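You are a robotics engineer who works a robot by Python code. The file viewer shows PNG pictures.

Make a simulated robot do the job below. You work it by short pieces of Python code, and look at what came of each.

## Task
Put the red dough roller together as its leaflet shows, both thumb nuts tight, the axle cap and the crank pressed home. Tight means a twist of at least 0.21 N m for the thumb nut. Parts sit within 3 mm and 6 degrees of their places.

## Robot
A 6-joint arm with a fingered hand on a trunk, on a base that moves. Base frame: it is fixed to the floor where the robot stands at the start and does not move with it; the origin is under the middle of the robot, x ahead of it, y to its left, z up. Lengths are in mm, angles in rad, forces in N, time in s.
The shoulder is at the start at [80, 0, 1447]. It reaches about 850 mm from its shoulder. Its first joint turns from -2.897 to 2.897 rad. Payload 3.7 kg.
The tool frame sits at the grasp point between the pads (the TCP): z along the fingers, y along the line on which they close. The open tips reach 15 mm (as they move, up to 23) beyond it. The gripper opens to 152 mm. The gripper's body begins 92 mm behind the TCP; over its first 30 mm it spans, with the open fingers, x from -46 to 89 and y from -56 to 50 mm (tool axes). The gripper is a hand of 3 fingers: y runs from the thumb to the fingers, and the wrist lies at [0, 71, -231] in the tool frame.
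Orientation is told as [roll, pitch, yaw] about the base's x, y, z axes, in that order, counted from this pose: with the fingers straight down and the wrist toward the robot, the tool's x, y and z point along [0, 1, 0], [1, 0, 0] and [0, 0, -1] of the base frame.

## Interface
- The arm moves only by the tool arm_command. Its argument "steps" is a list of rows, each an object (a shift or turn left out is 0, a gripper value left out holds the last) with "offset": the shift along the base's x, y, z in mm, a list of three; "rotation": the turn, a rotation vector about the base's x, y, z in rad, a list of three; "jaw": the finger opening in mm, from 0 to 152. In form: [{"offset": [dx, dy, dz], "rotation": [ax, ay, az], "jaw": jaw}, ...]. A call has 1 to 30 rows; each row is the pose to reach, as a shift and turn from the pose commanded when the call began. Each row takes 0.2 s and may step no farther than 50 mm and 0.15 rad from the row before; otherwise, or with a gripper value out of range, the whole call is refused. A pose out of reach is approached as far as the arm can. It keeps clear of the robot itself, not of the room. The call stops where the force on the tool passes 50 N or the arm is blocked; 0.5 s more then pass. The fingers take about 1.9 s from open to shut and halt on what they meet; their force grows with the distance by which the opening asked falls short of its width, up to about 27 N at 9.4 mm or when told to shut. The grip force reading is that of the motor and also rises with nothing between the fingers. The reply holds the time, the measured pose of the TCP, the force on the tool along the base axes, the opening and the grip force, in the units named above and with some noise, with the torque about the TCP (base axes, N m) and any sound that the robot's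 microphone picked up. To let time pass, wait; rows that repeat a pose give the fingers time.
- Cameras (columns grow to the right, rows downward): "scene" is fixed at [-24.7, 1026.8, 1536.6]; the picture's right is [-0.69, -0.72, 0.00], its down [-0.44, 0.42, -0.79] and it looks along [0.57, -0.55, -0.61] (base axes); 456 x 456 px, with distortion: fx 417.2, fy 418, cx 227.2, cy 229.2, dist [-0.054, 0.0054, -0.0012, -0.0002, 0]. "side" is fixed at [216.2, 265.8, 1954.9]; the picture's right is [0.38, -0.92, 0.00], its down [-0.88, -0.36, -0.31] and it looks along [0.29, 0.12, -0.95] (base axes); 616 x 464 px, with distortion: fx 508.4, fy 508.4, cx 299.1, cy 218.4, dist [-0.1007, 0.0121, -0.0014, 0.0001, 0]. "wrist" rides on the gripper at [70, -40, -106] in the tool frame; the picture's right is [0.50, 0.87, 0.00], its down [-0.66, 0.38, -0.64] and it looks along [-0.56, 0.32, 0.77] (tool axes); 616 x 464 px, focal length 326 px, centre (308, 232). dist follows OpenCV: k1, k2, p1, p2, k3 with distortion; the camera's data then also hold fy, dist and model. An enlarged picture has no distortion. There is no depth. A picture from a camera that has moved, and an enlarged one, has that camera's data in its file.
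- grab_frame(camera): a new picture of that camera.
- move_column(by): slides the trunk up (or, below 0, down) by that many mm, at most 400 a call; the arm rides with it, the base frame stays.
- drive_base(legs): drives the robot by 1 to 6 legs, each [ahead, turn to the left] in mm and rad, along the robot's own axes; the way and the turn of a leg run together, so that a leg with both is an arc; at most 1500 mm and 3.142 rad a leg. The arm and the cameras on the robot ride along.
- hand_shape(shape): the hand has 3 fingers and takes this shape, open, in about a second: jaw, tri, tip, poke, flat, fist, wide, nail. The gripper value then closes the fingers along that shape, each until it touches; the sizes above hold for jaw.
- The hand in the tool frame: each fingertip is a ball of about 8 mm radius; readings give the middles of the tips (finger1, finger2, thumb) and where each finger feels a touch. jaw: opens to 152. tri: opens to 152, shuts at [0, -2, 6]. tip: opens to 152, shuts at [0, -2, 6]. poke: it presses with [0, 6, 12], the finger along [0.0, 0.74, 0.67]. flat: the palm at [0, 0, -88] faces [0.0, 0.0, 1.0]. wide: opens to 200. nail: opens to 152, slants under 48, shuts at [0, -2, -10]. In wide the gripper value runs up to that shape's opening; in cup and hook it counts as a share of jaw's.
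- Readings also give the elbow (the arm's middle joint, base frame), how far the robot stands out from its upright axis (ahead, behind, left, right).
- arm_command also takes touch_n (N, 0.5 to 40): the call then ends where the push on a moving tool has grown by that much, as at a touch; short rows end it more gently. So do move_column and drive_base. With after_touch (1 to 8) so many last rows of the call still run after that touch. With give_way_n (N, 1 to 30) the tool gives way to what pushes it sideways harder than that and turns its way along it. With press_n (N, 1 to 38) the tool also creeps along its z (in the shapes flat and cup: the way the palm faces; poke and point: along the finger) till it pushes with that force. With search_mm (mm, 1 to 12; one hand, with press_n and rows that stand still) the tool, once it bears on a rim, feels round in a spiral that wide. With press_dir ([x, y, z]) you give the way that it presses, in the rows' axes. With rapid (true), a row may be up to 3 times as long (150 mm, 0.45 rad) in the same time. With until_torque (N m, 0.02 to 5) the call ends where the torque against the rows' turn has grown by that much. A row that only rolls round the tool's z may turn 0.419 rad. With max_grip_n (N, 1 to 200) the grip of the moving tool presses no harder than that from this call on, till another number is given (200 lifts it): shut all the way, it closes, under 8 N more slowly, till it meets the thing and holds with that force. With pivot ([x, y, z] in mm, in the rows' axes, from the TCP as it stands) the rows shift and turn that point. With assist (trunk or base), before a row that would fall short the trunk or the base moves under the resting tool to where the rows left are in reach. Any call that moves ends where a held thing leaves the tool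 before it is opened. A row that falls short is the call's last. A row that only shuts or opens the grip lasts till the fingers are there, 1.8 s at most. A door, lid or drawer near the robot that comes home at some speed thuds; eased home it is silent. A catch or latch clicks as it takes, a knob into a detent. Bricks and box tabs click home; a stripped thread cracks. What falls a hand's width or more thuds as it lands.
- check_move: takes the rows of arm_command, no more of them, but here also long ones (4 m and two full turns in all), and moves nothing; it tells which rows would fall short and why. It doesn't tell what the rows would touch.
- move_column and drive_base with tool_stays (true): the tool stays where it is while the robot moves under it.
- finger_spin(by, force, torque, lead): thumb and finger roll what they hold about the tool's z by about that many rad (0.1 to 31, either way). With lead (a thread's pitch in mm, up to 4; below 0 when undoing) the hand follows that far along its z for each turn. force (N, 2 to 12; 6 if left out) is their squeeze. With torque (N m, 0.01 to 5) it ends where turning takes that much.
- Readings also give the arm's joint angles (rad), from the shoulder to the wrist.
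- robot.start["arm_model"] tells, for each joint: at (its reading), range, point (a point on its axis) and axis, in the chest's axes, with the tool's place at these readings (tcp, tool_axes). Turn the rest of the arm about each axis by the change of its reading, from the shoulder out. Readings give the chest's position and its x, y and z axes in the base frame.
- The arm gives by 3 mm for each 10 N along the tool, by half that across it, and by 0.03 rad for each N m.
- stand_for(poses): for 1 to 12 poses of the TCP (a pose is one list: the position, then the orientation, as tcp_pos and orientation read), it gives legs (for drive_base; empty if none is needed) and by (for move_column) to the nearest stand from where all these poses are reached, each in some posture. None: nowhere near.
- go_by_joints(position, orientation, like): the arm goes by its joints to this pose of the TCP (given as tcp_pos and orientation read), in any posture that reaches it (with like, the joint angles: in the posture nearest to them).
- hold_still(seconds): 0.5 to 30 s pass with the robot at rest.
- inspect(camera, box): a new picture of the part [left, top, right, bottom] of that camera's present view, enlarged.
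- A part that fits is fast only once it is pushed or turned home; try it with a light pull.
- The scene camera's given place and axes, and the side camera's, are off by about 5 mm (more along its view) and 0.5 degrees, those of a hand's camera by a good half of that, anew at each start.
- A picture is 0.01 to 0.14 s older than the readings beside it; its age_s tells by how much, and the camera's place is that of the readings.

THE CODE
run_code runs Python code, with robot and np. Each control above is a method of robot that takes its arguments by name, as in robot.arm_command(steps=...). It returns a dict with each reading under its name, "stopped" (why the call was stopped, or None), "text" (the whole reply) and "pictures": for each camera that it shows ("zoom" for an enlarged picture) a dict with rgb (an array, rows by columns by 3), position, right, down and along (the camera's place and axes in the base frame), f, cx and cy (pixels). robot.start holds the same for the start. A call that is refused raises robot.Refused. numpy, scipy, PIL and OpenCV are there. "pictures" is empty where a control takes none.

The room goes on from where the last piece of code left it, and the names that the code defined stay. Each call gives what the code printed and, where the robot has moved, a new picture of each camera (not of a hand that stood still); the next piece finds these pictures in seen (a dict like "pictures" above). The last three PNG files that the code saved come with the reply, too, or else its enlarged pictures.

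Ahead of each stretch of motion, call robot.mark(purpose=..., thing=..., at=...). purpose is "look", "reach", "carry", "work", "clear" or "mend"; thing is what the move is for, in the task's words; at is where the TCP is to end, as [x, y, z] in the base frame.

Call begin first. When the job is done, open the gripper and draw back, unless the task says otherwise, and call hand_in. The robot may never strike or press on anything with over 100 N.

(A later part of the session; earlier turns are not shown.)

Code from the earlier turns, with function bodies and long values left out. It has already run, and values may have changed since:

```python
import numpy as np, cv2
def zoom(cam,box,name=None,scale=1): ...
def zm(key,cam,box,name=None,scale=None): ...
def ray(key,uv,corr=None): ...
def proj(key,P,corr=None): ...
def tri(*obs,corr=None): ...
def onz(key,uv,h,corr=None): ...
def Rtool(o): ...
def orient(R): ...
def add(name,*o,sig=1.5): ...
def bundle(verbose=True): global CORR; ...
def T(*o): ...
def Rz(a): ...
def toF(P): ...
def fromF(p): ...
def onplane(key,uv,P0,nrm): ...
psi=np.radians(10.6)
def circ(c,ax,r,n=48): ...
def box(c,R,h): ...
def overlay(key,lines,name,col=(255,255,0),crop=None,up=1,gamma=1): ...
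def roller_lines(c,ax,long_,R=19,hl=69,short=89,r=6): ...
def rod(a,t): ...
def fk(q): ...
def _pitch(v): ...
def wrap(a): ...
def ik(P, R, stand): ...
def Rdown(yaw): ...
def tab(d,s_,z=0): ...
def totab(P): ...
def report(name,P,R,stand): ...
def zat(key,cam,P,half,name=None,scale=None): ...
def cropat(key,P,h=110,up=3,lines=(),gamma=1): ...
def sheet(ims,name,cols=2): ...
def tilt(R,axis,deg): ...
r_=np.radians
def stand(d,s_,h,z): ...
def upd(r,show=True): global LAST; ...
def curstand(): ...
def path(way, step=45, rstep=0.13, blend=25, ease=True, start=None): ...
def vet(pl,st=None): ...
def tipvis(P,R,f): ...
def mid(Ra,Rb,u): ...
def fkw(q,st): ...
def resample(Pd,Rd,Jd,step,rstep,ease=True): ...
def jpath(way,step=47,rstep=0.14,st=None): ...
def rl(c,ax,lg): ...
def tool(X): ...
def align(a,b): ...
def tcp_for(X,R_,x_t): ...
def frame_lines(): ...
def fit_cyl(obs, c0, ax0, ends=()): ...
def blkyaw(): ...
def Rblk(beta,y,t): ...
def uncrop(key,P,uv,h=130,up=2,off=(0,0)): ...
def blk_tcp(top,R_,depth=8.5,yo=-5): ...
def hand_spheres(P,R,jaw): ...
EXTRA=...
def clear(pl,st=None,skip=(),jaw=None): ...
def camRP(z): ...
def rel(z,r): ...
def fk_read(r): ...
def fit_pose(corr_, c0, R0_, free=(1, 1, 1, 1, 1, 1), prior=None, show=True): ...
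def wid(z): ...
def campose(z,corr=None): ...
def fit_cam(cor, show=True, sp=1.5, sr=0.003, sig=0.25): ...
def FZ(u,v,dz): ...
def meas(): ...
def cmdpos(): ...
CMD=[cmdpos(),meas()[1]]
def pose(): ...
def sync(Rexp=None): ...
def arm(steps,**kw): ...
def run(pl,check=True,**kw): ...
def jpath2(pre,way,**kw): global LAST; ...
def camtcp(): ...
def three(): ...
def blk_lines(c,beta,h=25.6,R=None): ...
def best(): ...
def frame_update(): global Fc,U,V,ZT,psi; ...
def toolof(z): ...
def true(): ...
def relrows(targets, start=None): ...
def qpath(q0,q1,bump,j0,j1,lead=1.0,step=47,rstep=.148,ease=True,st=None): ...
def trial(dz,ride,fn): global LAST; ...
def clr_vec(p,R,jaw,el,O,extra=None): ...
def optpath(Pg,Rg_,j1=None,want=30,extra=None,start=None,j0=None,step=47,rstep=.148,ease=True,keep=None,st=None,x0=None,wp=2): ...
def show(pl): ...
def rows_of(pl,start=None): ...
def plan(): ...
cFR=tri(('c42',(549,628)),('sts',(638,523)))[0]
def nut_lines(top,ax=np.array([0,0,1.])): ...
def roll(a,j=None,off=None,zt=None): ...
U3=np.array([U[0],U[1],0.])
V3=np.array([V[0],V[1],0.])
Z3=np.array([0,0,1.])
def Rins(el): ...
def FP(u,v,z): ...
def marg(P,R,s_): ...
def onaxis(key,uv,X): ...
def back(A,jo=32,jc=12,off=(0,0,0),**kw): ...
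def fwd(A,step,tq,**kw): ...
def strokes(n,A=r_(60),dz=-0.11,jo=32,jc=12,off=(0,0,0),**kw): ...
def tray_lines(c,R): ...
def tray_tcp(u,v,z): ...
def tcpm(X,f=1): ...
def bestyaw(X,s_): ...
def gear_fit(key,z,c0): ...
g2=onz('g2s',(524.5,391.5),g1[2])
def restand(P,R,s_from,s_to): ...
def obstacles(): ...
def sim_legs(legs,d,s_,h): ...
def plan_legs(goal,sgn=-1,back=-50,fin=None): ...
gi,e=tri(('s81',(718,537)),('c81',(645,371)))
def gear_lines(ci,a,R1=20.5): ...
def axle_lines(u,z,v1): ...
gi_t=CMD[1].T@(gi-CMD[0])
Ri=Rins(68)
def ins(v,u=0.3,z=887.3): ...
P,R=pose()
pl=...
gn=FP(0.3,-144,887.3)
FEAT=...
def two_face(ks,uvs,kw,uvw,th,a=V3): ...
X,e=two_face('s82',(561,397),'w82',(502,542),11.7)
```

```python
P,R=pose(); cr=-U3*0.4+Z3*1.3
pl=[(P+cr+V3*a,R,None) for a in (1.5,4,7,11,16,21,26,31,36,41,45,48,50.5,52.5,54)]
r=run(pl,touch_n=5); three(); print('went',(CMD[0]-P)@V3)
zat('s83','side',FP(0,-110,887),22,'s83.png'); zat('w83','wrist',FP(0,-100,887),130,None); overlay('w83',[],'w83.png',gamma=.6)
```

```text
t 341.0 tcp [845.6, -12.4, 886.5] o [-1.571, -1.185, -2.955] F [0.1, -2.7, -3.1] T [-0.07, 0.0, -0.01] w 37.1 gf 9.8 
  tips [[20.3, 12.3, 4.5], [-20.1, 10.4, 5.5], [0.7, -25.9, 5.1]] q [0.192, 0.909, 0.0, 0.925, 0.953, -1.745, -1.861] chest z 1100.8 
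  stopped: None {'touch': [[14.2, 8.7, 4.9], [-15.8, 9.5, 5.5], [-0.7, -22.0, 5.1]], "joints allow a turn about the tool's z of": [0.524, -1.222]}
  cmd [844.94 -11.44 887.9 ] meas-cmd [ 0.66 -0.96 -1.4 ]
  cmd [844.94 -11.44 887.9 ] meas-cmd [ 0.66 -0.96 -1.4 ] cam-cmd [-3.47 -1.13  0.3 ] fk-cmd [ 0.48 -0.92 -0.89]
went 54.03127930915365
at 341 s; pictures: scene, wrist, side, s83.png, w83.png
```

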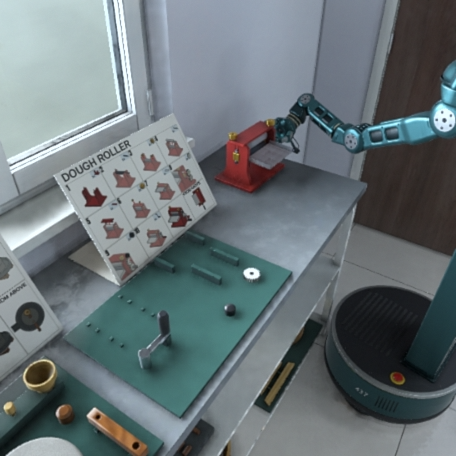

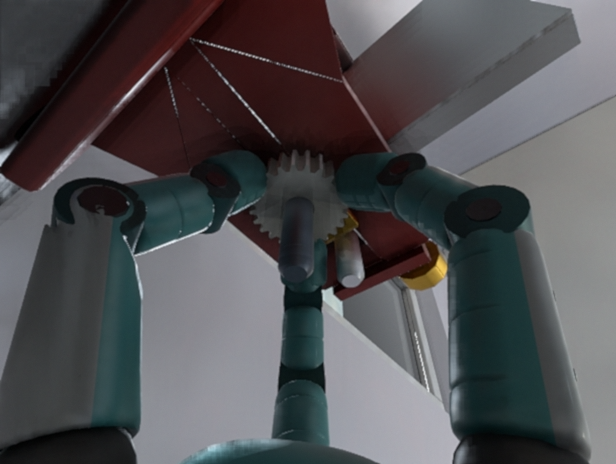

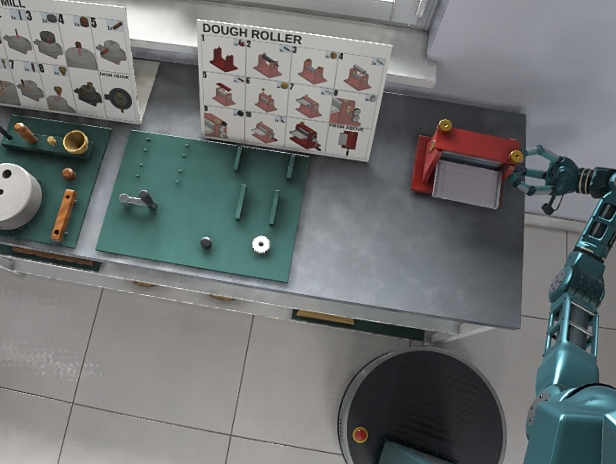

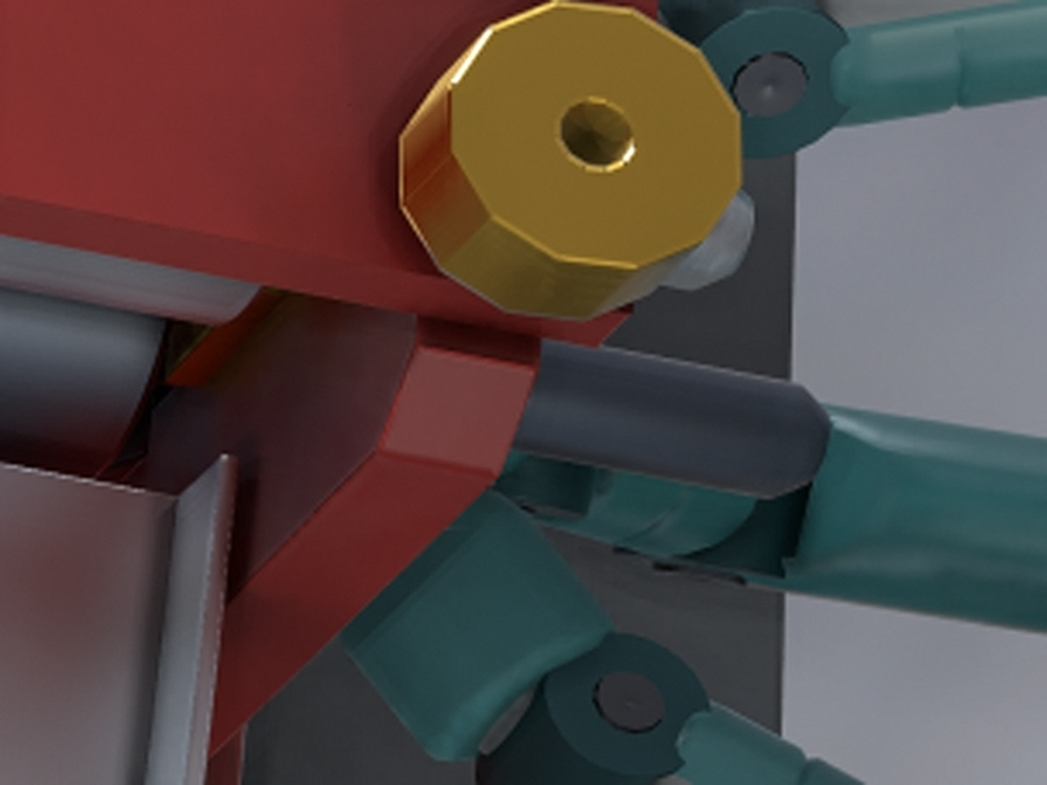

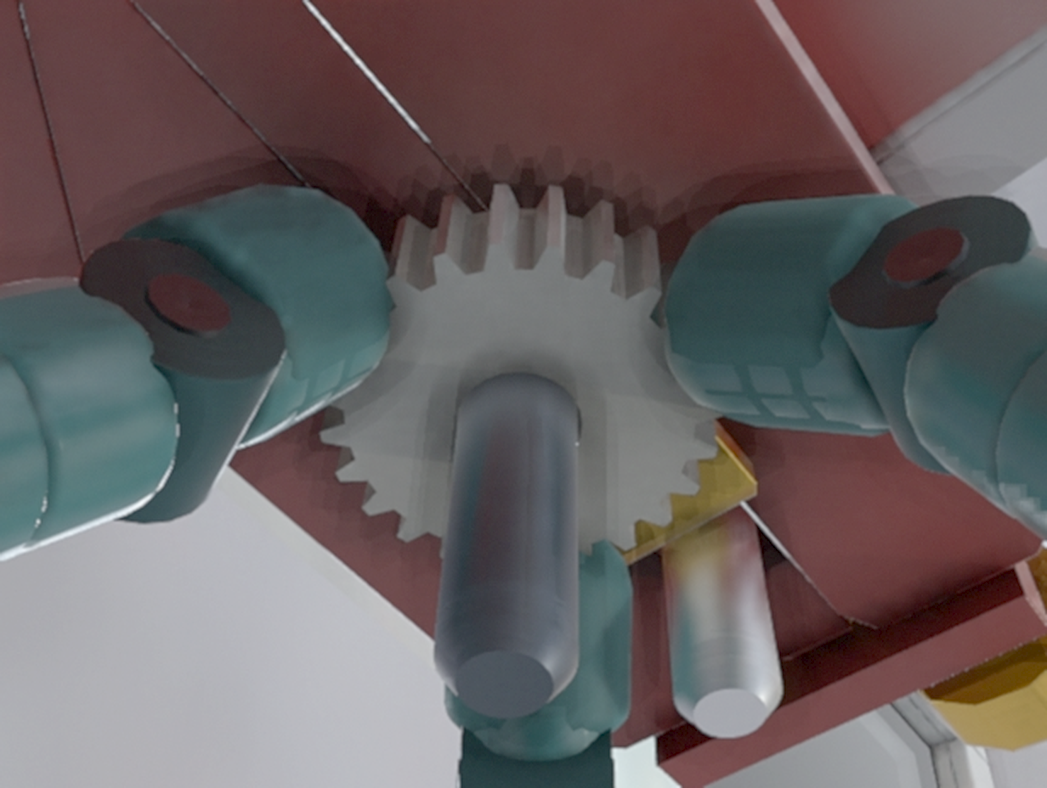

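```python
for k_,X in FEAT.items(): print(k_,proj('w83',X))
zat('axs','side',FP(0,-125,887),16,None); overlay('axs',axle_lines(0.3,887.3,-139.3),'axs.png',gamma=.7)
fit_cam([('w83',(657,764),FEAT['plFb']),('w83',(504,683),FP(0.3,-139.3,887.3)),('w83',(1017,565),FP(-28,-92.7,952))],sp=2.5,sr=0.004)
def online(key,uv,X0,a):
    p,d=ray(key,uv); t=np.linalg.lstsq(np.c_[d,-a],X0-p,rcond=None)[0]; return X0+a*t[1],np.linalg.norm(p+d*t[0]-X0-a*t[1])
X,e=online('w83',(519,423),FP(0.3,0,887.3),V3); print('outer face',toF(X),e)
X2,e=online('w83',(731,713),FP(0.3,0,926.3),V3); print('upper axle end',toF(X2),e)
overlay('w83',gear_lines(X+V3*11.7,V3)+[circ(FP(0.3,-91,887.3),V3,20.5)]+box(FP(0.3,-89.3,907),Rz(psi),[10,2,13.5]),'w83.png',gamma=.6)
```

```text
slotF [450.42 326.6 ]
slotN [539.57 266.08]
plFb [656.82 758.22]
plFt [687.05 785.74]
plNt [1041.69  622.35]
cam corr [0.65 5.31 2.95] [8.03 9.14 2.91] res [0.23 0.43 2.58]
outer face [   0.3  -105.39  887.3 ] 0.5489073060644245
upper axle end [   0.3  -115.96  926.3 ] 0.8882314178266325
at 341 s; pictures: axs.png, w83.png
```

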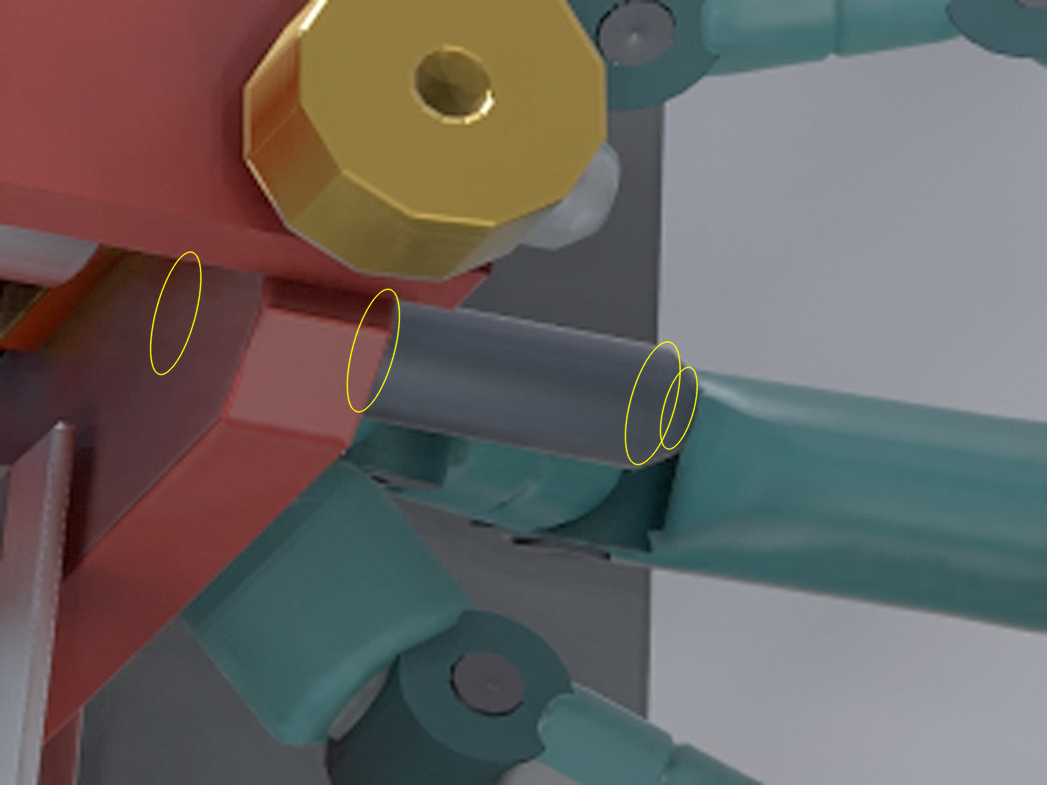

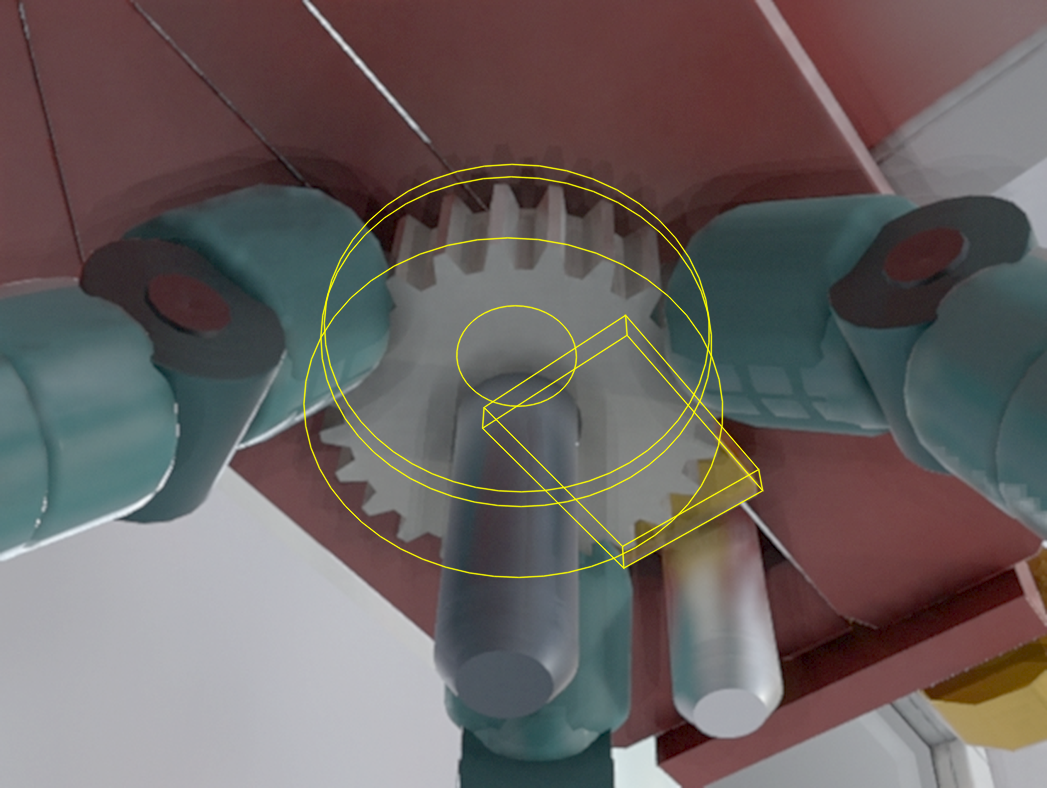

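```python
P,R=pose()
r=run([(P+V3*a-Z3*0.6,R,None) for a in (1.0,2.0,2.6)],touch_n=4); print('went',(CMD[0]-P)@V3)
P,R=pose()
robot.mark(purpose='clear',thing='first gear',at=list(P-V3*52))
EXTRA['gearLo']=(FP(0,-97.5,887.3),Rz(psi),[20.5,6,20.5])
r=run([(P,R,50),(P-V3*8,R,52),(P-V3*30,R,None),(P-V3*54,R,None)])
zat('w84','wrist',FP(0,-103,895),110,None); overlay('w84',[],'w84.png',gamma=.6)
for y in range(-142,-118,5): report(str(y),np.r_[g2[:2],824],Rdown(r_(y)),curstand())
```

```text
t 342.2 tcp [845.5, -11.9, 886.2] o [-1.579, -1.184, -2.949] F [1.5, -3.5, -0.8] T [-0.02, 0.0, -0.03] w 36.2 gf 10.2 
  tips [[20.3, 12.3, 4.5], [-20.1, 10.4, 5.5], [0.7, -25.9, 5.1]] q [0.192, 0.908, 0.0, 0.923, 0.955, -1.744, -1.862] chest z 1100.8 
  stopped: stopped in row 3: the force on the tool changed by as much as was asked; the commanded pose now lies on the row's line, as far along as the tool got {'touch': [[15.1, 8.5, 5.4], [-14.7, 9.0, 4.1], [-0.3, -20.0, 5.1]], "joints allow a turn about the tool's z of": [0.524, -1.222], 'stopped in row 3': "the force on the tool changed by as much as was asked; the commanded pose now lies on the row's line, as far along as the tool got"}
  cmd [845.   -11.57 887.29] meas-cmd [ 0.5  -0.33 -1.09]
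went -0.14654627681254193
t 344.3 tcp [855.0, -62.6, 887.6] o [-1.577, -1.185, -2.95] F [0.0, 0.7, 0.3] T [0.01, 0.0, 0.04] w 52.1 gf 0.1 
  tips [[28.4, 17.0, 5.7], [-30.0, 16.8, 6.3], [0.0, -34.4, 6.6]] q [0.278, 1.011, 0.0, 0.705, 0.948, -1.745, -2.007] chest z 1101.8 
  stopped: None {"joints allow a turn about the tool's z of": [0.175, -1.047]}
  cmd [854.59 -64.8  887.17] meas-cmd [0.41 2.2  0.43]
-142 D=591 ('q', array([-1.36,  1.19,  0.7 , -0.46, -1.36, -2.42]), 'm 0.58', 'el', array([ -71.,   73., 1007.])) flip m -0.40
-137 D=587 ('q', array([-1.36,  1.16,  0.75, -0.41, -1.35, -2.52]), 'm 0.49', 'el', array([-70.,  70., 999.])) flip m -0.39
-132 D=584 ('q', array([-1.35,  1.14,  0.8 , -0.36, -1.34, -2.61]), 'm 0.39', 'el', array([-68.,  67., 993.])) flip m -0.38
-127 D=581 ('q', array([-1.34,  1.13,  0.83, -0.3 , -1.33, -2.71]), 'm 0.30', 'el', array([-66.,  64., 988.])) flip m -0.37
-122 D=578 ('q', array([-1.33,  1.12,  0.86, -0.24, -1.32, -2.8 ]), 'm 0.20', 'el', array([-64.,  62., 984.])) flip m -0.36
at 344 s; pictures: scene, wrist, side, w84.png
```

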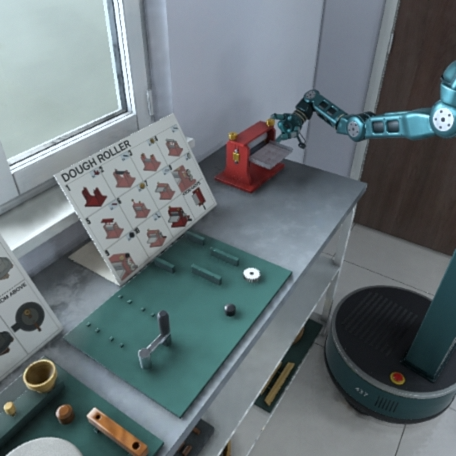

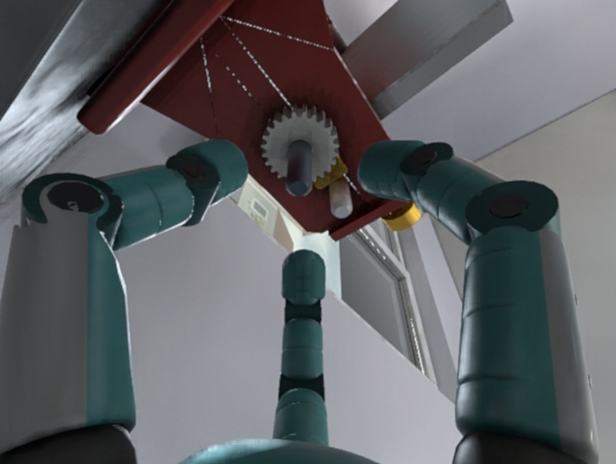

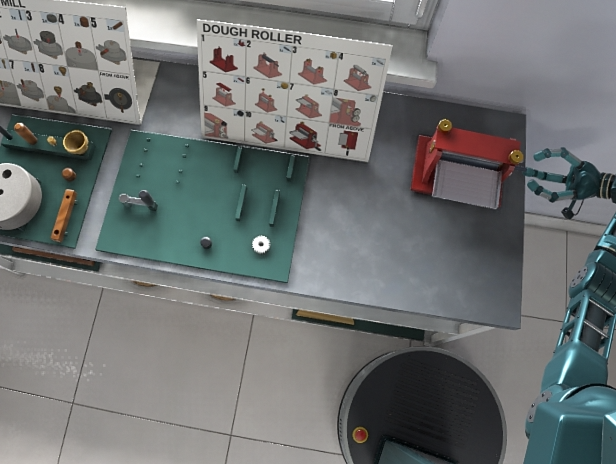

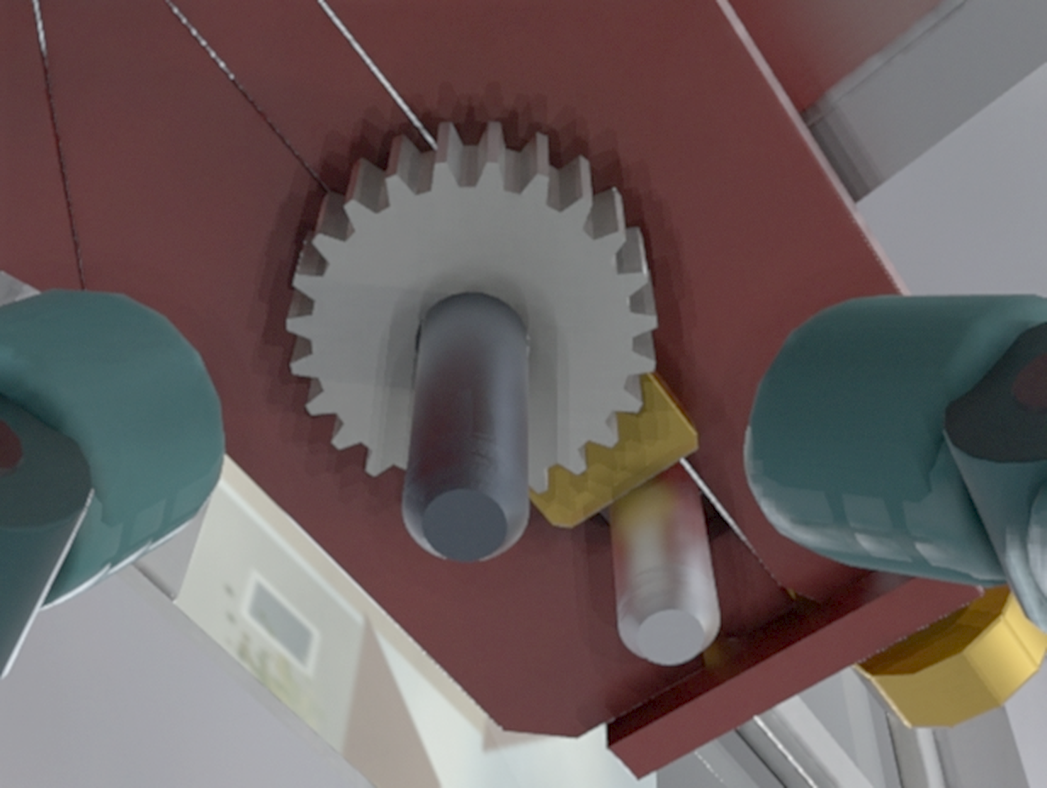

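```python
fit_cam([('w84',(608,745),FEAT['plFb']),('w84',(638,779),FEAT['plFt']),('w84',(465,524),FP(0.3,-139.3,887.3)),('w84',(670,638),FP(0.3,-115,926.3))],sp=2.5,sr=0.004)
def onv(key,uv,v):
    p,d=ray(key,uv); return toF(p+d*((FP(0,v,0)-p)@V3)/(d@V3))
T_=np.array([onv('w84',p,-103.3) for p in [(287,324),(291,367),(307,409),(335,446),(370,474),(656,323),(655,367),(640,409),(614,444),(581,472),(492,163),(443,163)]])
A_=np.c_[2*T_[:,0],2*T_[:,2],np.ones(len(T_))]; s_=np.linalg.lstsq(A_,T_[:,0]**2+T_[:,2]**2,rcond=None)[0]; print('centre',s_[:2],'r',np.sqrt(s_[2]+s_[0]**2+s_[1]**2))
ang=np.degrees(np.arctan2(T_[:,0]-s_[0],T_[:,2]-s_[1])); print('tooth angle from up toward +U, mod 15',(ang%15).round(1))
```

```text
cam corr [-1.56 -0.73  0.18] [-1.62  2.89 -2.43] res [0.36 0.21 0.13 0.6 ]
centre [  0.02 886.29] r 20.911648046756202
tooth angle from up toward +U, mod 15 [14.7  0.2  0.  14.5 14.4 14.7 14.5 14.6 14.5 14.4 14.4  0.2]
at 344 s; pictures: none, as the robot has not moved
```

```python
Rg2=Rdown(r_(-140)); Gg2=np.r_[g2[:2],824.0]
P,R=pose()
pl=optpath(Gg2+[0,0,32],Rg2,j1=54,want=30); show(pl)
```

```text
rows 28 Dmax 600 joint margin 0.08 max dq 0.13 lowest elbow [  81. -371.  958.]
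clear {'table': (28, 0, 25), 'plateR': (25, 11, 9), 'topplate': (26, 11, 9), 'ribs': (10, 27, 29), 'gear2': (19, 27, 19), 'axLo': (22, 0, 19)}
[[ 351.  356.  363.  378.  403.  424.  417.  393.  361.  321.  276.  217.  164.  108.]
 [-262. -273. -285. -290. -274. -209. -125.  -40.   44.  114.  154.  203.  265.  328.]
 [ 889.  895.  903.  918.  946.  991. 1024. 1040. 1035. 1007.  974.  934.  896.  863.]]
at 344 s; pictures: none, as the robot has not moved
```

```python
def plen(pl,P0=None):
    Ps=np.array([pose()[0] if P0 is None else P0]+[p for p,_,_ in pl]); return np.linalg.norm(np.diff(Ps,axis=0),axis=1).sum()
cands=[]
for x0 in ([0,-.3,.6,0,0,0],[0,-.2,.5,0,.4,0],[-.2,0,.5,.3,.4,0],[0.1,0,.4,-.3,.5,0],[0,.1,.3,0,.5,-.3]):
    p_=optpath(Gg2+[0,0,34],Rg2,j1=54,want=26,x0=x0,wp=3); cands.append(p_); print(x0,len(p_),round(plen(p_))); show(p_)
```

```text
[0, -0.3, 0.6, 0, 0, 0] 29 863
rows 29 Dmax 601 joint margin 0.08 max dq 0.21 lowest elbow [  88. -171.  921.]
clear {'table': (28, 0, 25), 'topplate': (26, 16, 31), 'nutR': (23, 15, 31), 'ribs': (12, 28, 29), 'gear2': (21, 28, 19), 'axLo': (20, 1, 29), 'axUp': (27, 3, 19)}
[[ 352.  361.  370.  383.  405.  397.  349.  287.  229.  216.  205.  179.  151.  122.   92.]
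 [-260. -263. -267. -268. -243. -160.  -82.  -14.   57.  141.  194.  221.  245.  295.  343.]
 [ 892.  909.  929.  954.  992. 1025. 1033. 1030. 1016.  991.  965.  942.  917.  882.  858.]]
[0, -0.2, 0.5, 0, 0.4, 0] 29 923
rows 29 Dmax 592 joint margin 0.17 max dq 0.17 lowest elbow [ 69. -85. 942.]
clear {'table': (27, 0, 25), 'plateR': (25, 10, 8), 'topplate': (26, 10, 8), 'nutL': (24, 16, 3), 'ribs': (11, 28, 29), 'gear2': (20, 28, 19), 'axLo': (20, 1, 29)}
[[ 351.  356.  365.  379.  414.  436.  433.  412.  372.  333.  292.  248.  199.  140.   92.]
 [-261. -268. -274. -276. -253. -172.  -82.    6.   81.  128.  178.  244.  301.  333.  343.]
 [ 892.  909.  926.  946.  983. 1014. 1030. 1037. 1034. 1022.  998.  953.  903.  869.  858.]]
[-0.2, 0, 0.5, 0.3, 0.4, 0] 22 918
rows 22 Dmax 601 joint margin 0.28 max dq 0.15 lowest elbow [  85. -370.  966.]
clear {'nutL': (27, 11, 31), 'ribs': (12, 21, 29), 'gear2': (21, 21, 19), 'axLo': (17, 0, 29), 'axUp': (23, 1, 9)}
[[ 362.  400.  422.  421.  403.  368.  320.  263.  211.  158.  105.]
 [-257. -236. -176.  -88.    1.   84.  158.  224.  284.  323.  340.]
 [ 907.  986. 1050. 1071. 1064. 1045. 1021.  994.  949.  897.  863.]]
[0.1, 0, 0.4, -0.3, 0.5, 0] 29 899
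rows 29 Dmax 588 joint margin 0.10 max dq 0.11 lowest elbow [  87. -275.  915.]
clear {'table': (28, 0, 25), 'plateR': (26, 12, 8), 'leaflet': (24, 19, 29), 'topplate': (24, 10, 19), 'nutL': (23, 17, 7), 'ribs': (12, 28, 29), 'gear2': (21, 28, 19), 'axLo': (23, 0, 29)}
[[ 351.  357.  365.  377.  394.  413.  432.  443.  435.  398.  336.  265.  201.  140.   92.]
 [-262. -271. -276. -273. -259. -229. -173.  -87.    3.   82.  143.  196.  250.  305.  343.]
 [ 890.  904.  918.  933.  953.  978. 1008. 1031. 1027. 1006.  982.  959.  928.  889.  858.]]
[0, 0.1, 0.3, 0, 0.5, -0.3] 26 843
rows 26 Dmax 601 joint margin 0.07 max dq 0.22 lowest elbow [  82. -371.  960.]
clear {'table': (29, 0, 25), 'topplate': (25, 14, 9), 'nutL': (26, 15, 29), 'ribs': (12, 25, 29), 'gear2': (21, 25, 19), 'axLo': (19, 0, 29)}
[[ 354.  371.  387.  400.  410.  410.  384.  331.  278.  244.  211.  164.  108.]
 [-261. -266. -264. -253. -229. -187. -118.  -44.   29.  111.  191.  262.  327.]
 [ 897.  933.  964.  989. 1007. 1018. 1022. 1013.  993.  967.  934.  898.  865.]]
at 344 s; pictures: none, as the robot has not moved
```

```python
robot.mark(purpose='reach',thing='second gear',at=list(Gg2))
pl=cands[2]+[(Gg2+[0,0,22],Rg2,54),(Gg2+[0,0,15],Rg2,54)]
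r=run(pl); three()
zat('w85','wrist',g2,150,'w85.png')
```

```text
t 349.7 tcp [463.6, 463.0, 838.3] o [0.001, 0.0, -2.449] F [-0.4, 1.2, 0.2] T [0.0, -0.02, 0.01] w 53.3 gf 0.1 
  tips [[30.2, 17.5, 6.0], [-30.0, 16.8, 6.3], [0.4, -36.0, 5.8]] q [-1.361, 1.208, 0.0, 0.712, -0.445, -1.377, -2.463] chest z 1101.8 
  stopped: None {"joints allow a turn about the tool's z of": [0.175, -0.524]}
  cmd [465.63 462.8  838.97] meas-cmd [-2.03  0.2  -0.67]
  cmd [465.63 462.8  838.97] meas-cmd [-2.03  0.2  -0.67] cam-cmd [-2.29 -0.81  1.02] fk-cmd [0.12 0.89 0.6 ]
at 350 s; pictures: scene, wrist, side, w85.png
```

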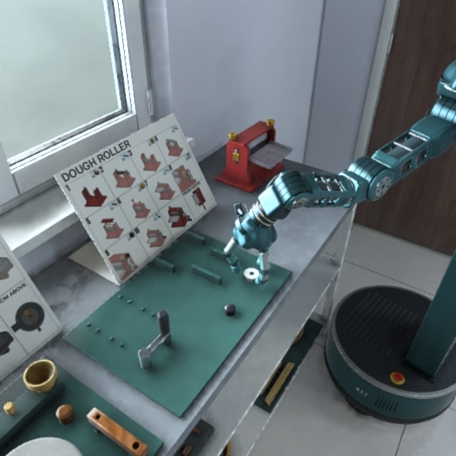

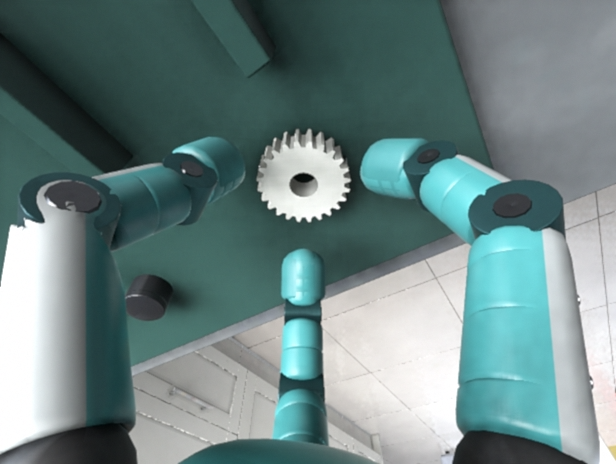

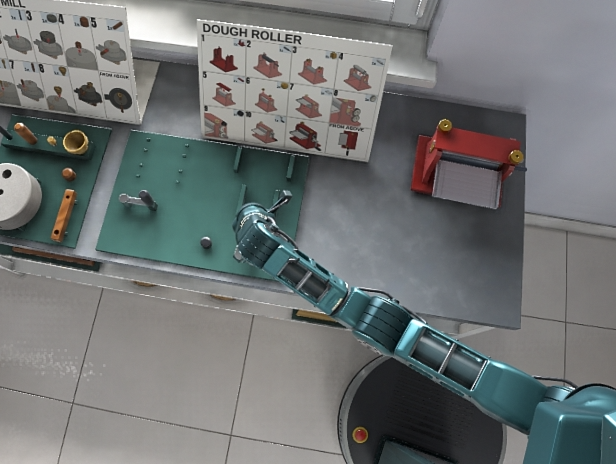

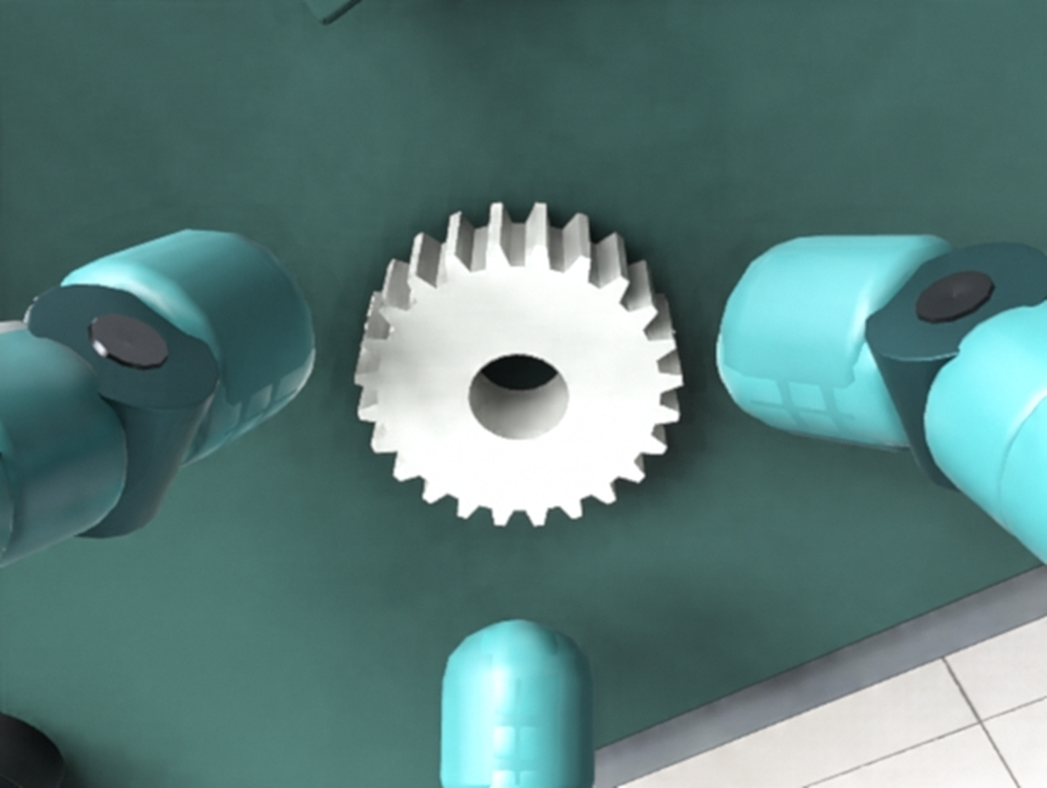

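```python
nw=onz('w85',(519,395),g2[2]); Pb,_=best(); P,R=pose()
d=np.r_[(0.6*(nw-camtcp())+0.4*(g2-Pb))[:2],0]; print(nw,d)
r=run([(P+d*f+[0,0,-z],R,None) for f,z in ((.6,5),(1,10),(1,13),(1,15),(1,16.5),(1,18),(1,19.5))],touch_n=2); three()
if r['stopped']:
    P,R=pose()
    r=run([(P+[0,0,0.5],R,40),(P+[0,0,0.5],R,0)],max_grip_n=10); three()
zat('w86','wrist',g2,120,'w86.png')
```

```text
[465.67 462.96 823.13] [1.92 0.41 0.  ]
t 351.4 tcp [466.4, 463.0, 824.0] o [0.001, -0.002, -2.449] F [0.3, -0.4, 0.8] T [0.04, -0.01, -0.01] w 53.2 gf 0.0 
  tips [[30.2, 17.5, 6.0], [-30.0, 16.8, 6.3], [0.4, -36.0, 5.8]] q [-1.358, 1.192, 0.0, 0.689, -0.447, -1.34, -2.449] chest z 1101.8 
  stopped: stopped in row 6: the force on the tool changed by as much as was asked; the commanded pose now lies on the row's line, as far along as the tool got {'touch': [None, [-29.9, 16.4, 15.7], None], "joints allow a turn about the tool's z of": [0.175, -0.524], 'stopped in row 6': "the force on the tool changed by as much as was asked; the commanded pose now lies on the row's line, as far along as the tool got"}
  cmd [467.57 463.2  824.83] meas-cmd [-1.17 -0.2  -0.83]
  cmd [467.57 463.2  824.83] meas-cmd [-1.17 -0.2  -0.83] cam-cmd [-2.54 -1.29 -0.84] fk-cmd [ 0.08  0.86 -0.54]
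t 353.1 tcp [468.6, 462.7, 826.0] o [0.001, 0.0, -2.449] F [-0.2, -0.1, 0.0] T [-0.01, -0.01, 0.01] w 39.6 gf 10.1 
  tips [[21.8, 11.6, 4.9], [-21.1, 11.8, 4.6], [-0.1, -25.4, 5.5]] q [-1.354, 1.19, 0.0, 0.7, -0.445, -1.347, -2.456] chest z 1101.8 
  stopped: None {'touch': [[15.6, 8.1, 4.7], [-16.3, 9.9, 5.7], [-1.5, -19.9, 5.3]], "joints allow a turn about the tool's z of": [0.175, -0.349]}
  cmd [467.49 463.13 825.33] meas-cmd [ 1.11 -0.43  0.67]
  cmd [467.49 463.13 825.33] meas-cmd [ 1.11 -0.43  0.67] cam-cmd [-0.11 -1.26  0.54] fk-cmd [ 2.52 -0.12  0.56]
at 353 s; pictures: scene, wrist, side, w86.png
```

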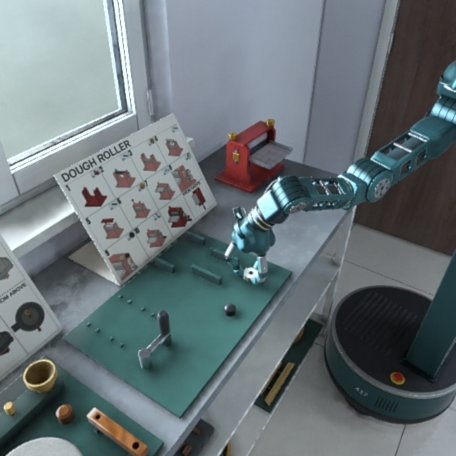

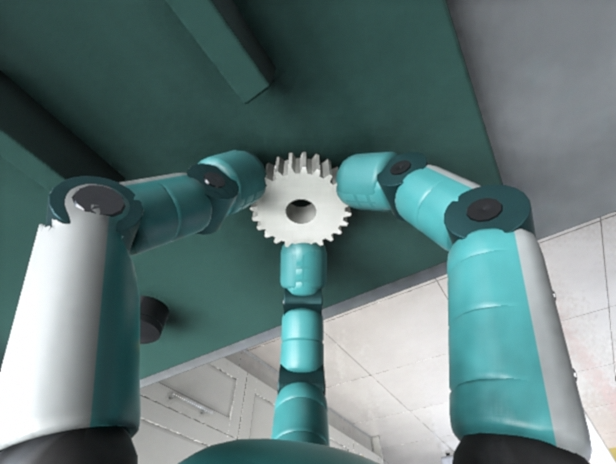

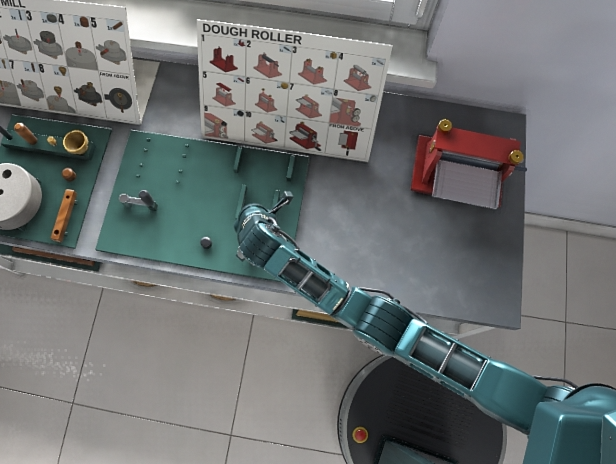

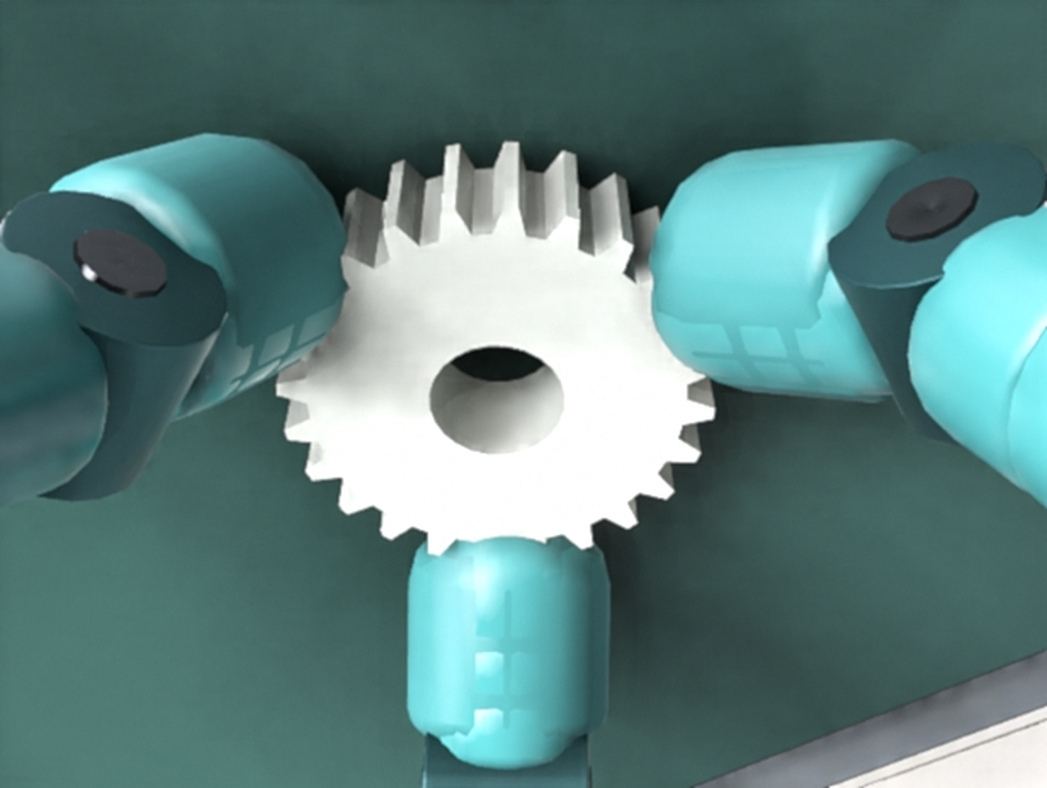

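```python
P,R=pose()
T_=np.array([onz('w86',p,823.2) for p in [(457,206),(510,208),(571,218),(626,245),(277,390),(286,433),(308,474),(343,508),(714,410),(699,455),(671,493),(633,524)]])
A_=np.c_[2*T_[:,0],2*T_[:,1],np.ones(len(T_))]; s_=np.linalg.lstsq(A_,T_[:,0]**2+T_[:,1]**2,rcond=None)[0]; print('r',np.sqrt(s_[2]+s_[0]**2+s_[1]**2))
tt=(T_-np.r_[s_[:2],823.2])@R; a_=np.degrees(np.arctan2(tt[:,1],tt[:,0])); ph=np.degrees(np.angle(np.exp(1j*np.radians(a_)*24).mean()))/24; print((a_%15).round(1),ph)
gap=ph+7.5+15*np.round((-30-ph-7.5)/15); gdir=np.array([np.cos(r_(gap)),np.sin(r_(gap)),0])
el2=min(np.arange(20,40,.25),key=lambda e:(Rins(e)@gdir)[2]); print(gap,el2)
Ri=Rins(el2); gi_t=np.array([0.3,-0.3,15.5])
def ins(v,u=0.3,z=926.3): return FP(u,v,z)-Ri@gi_t
EXTRA.pop('gear2',None); ex=(np.array([[0,0,8.]]),np.array([22.]))
pre=[(P+[0,0,8],R,None),(P+[0,-3,30],R,None)]
cands=[]
for x0 in ([-.2,0,.5,.3,.4,0],[0,0,0,0,0,0],[0,.1,.3,0,.5,-.3]):
    p_=pre+optpath(ins(-150),Ri,start=pre[-1][:2],want=26,x0=x0,wp=3,extra=ex); cands.append(p_); print(x0,len(p_),round(plen(p_))); show(p_)
```

```text
r 21.137149935269008
[6.4 3.9 3.7 4.1 3.1 3.9 4.  4.  2.3 2.7 2.8 3. ] 3.6233021555355536
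-33.876697844464445 34.0
[-0.2, 0, 0.5, 0.3, 0.4, 0] 21 794
rows 21 Dmax 590 joint margin 0.09 max dq 0.25 lowest elbow [  71. -168.  897.]
clear {'table': (2, 0, 29), 'nutR': (27, 16, 9), 'ribs': (-4, 0, 27), 'axLo': (23, 20, 29)}
[[  94.  105.  139.  171.  215.  262.  296.  308.  317.  337.  349.]
 [ 343.  326.  255.  174.   94.   17.  -68. -145. -208. -254. -265.]
 [ 833.  870.  920.  954.  979. 1004. 1021. 1030. 1027.  991.  927.]]
[0, 0, 0, 0, 0, 0] 22 851
rows 22 Dmax 601 joint margin 0.12 max dq 0.21 lowest elbow [  54. -368.  913.]
clear {'table': (2, 0, 29), 'topplate': (25, 17, 8), 'nutR': (24, 15, 4), 'ribs': (-4, 0, 27), 'axLo': (23, 21, 29)}
[[  94.  107.  155.  205.  264.  311.  347.  378.  399.  398.  362.]
 [ 343.  327.  270.  210.  146.   67.  -19. -107. -190. -251. -267.]
 [ 833.  869.  925.  975. 1008. 1021. 1027. 1030. 1020.  987.  938.]]
[0, 0.1, 0.3, 0, 0.5, -0.3] 26 872
rows 26 Dmax 601 joint margin 0.09 max dq 0.17 lowest elbow [  51. -363.  906.]
clear {'table': (2, 0, 29), 'nutR': (19, 17, 3), 'nutL': (24, 14, 9), 'ribs': (-4, 0, 27), 'axLo': (23, 25, 29)}
[[  94.  108.  158.  205.  260.  310.  342.  360.  372.  380.  382.  372.  354.]
 [ 343.  330.  281.  222.  159.   93.   24.  -48. -123. -200. -254. -267. -265.]
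 [ 833.  870.  927.  978. 1011. 1022. 1029. 1038. 1047. 1043. 1011.  970.  934.]]
at 353 s; pictures: none, as the robot has not moved
```

```python
robot.mark(purpose='carry',thing='second gear',at=list(ins(-91.5)))
pl=cands[0]+[(ins(-140),Ri,None),(ins(-128),Ri,None),(ins(-122),Ri,None)]
r=run(pl); three()
zat('s87','side',FP(0,-122,926),18,None); zat('c87','scene',FP(0,-125,926),20,None); zat('w87','wrist',FP(0,-108,915),130,None)
gn=FP(0.3,-122,926.3)
overlay('s87',axle_lines(0.3,926.3,-115)+gear_lines(gn,V3),'s87.png',gamma=.7); overlay('w87',[],'w87.png',gamma=.6); overlay('c87',gear_lines(gn,V3),'c87.png')
```

```text
t 358.4 tcp [849.9, -41.5, 926.6] o [-1.568, -0.591, -2.956] F [0.3, -0.5, -0.4] T [-0.03, 0.01, -0.04] w 39.1 gf 10.2 
  tips [[20.5, 11.3, 4.5], [-21.1, 11.8, 4.6], [-0.1, -25.4, 5.5]] q [0.267, 0.838, 0.0, 1.122, 1.155, -1.532, -2.232] chest z 1101.8 
  stopped: None {'touch': [[16.2, 8.0, 4.7], [-15.2, 10.7, 5.1], [-1.0, -19.6, 5.7]], "joints allow a turn about the tool's z of": [1.047, -0.698]}
  cmd [849.82 -42.46 926.84] meas-cmd [ 0.08  0.96 -0.24]
  cmd [849.82 -42.46 926.84] meas-cmd [ 0.08  0.96 -0.24] cam-cmd [-3.65  1.17 -0.53] fk-cmd [0.93 0.49 0.02]
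at 358 s; pictures: scene, wrist, side, s87.png, w87.png, c87.png
```

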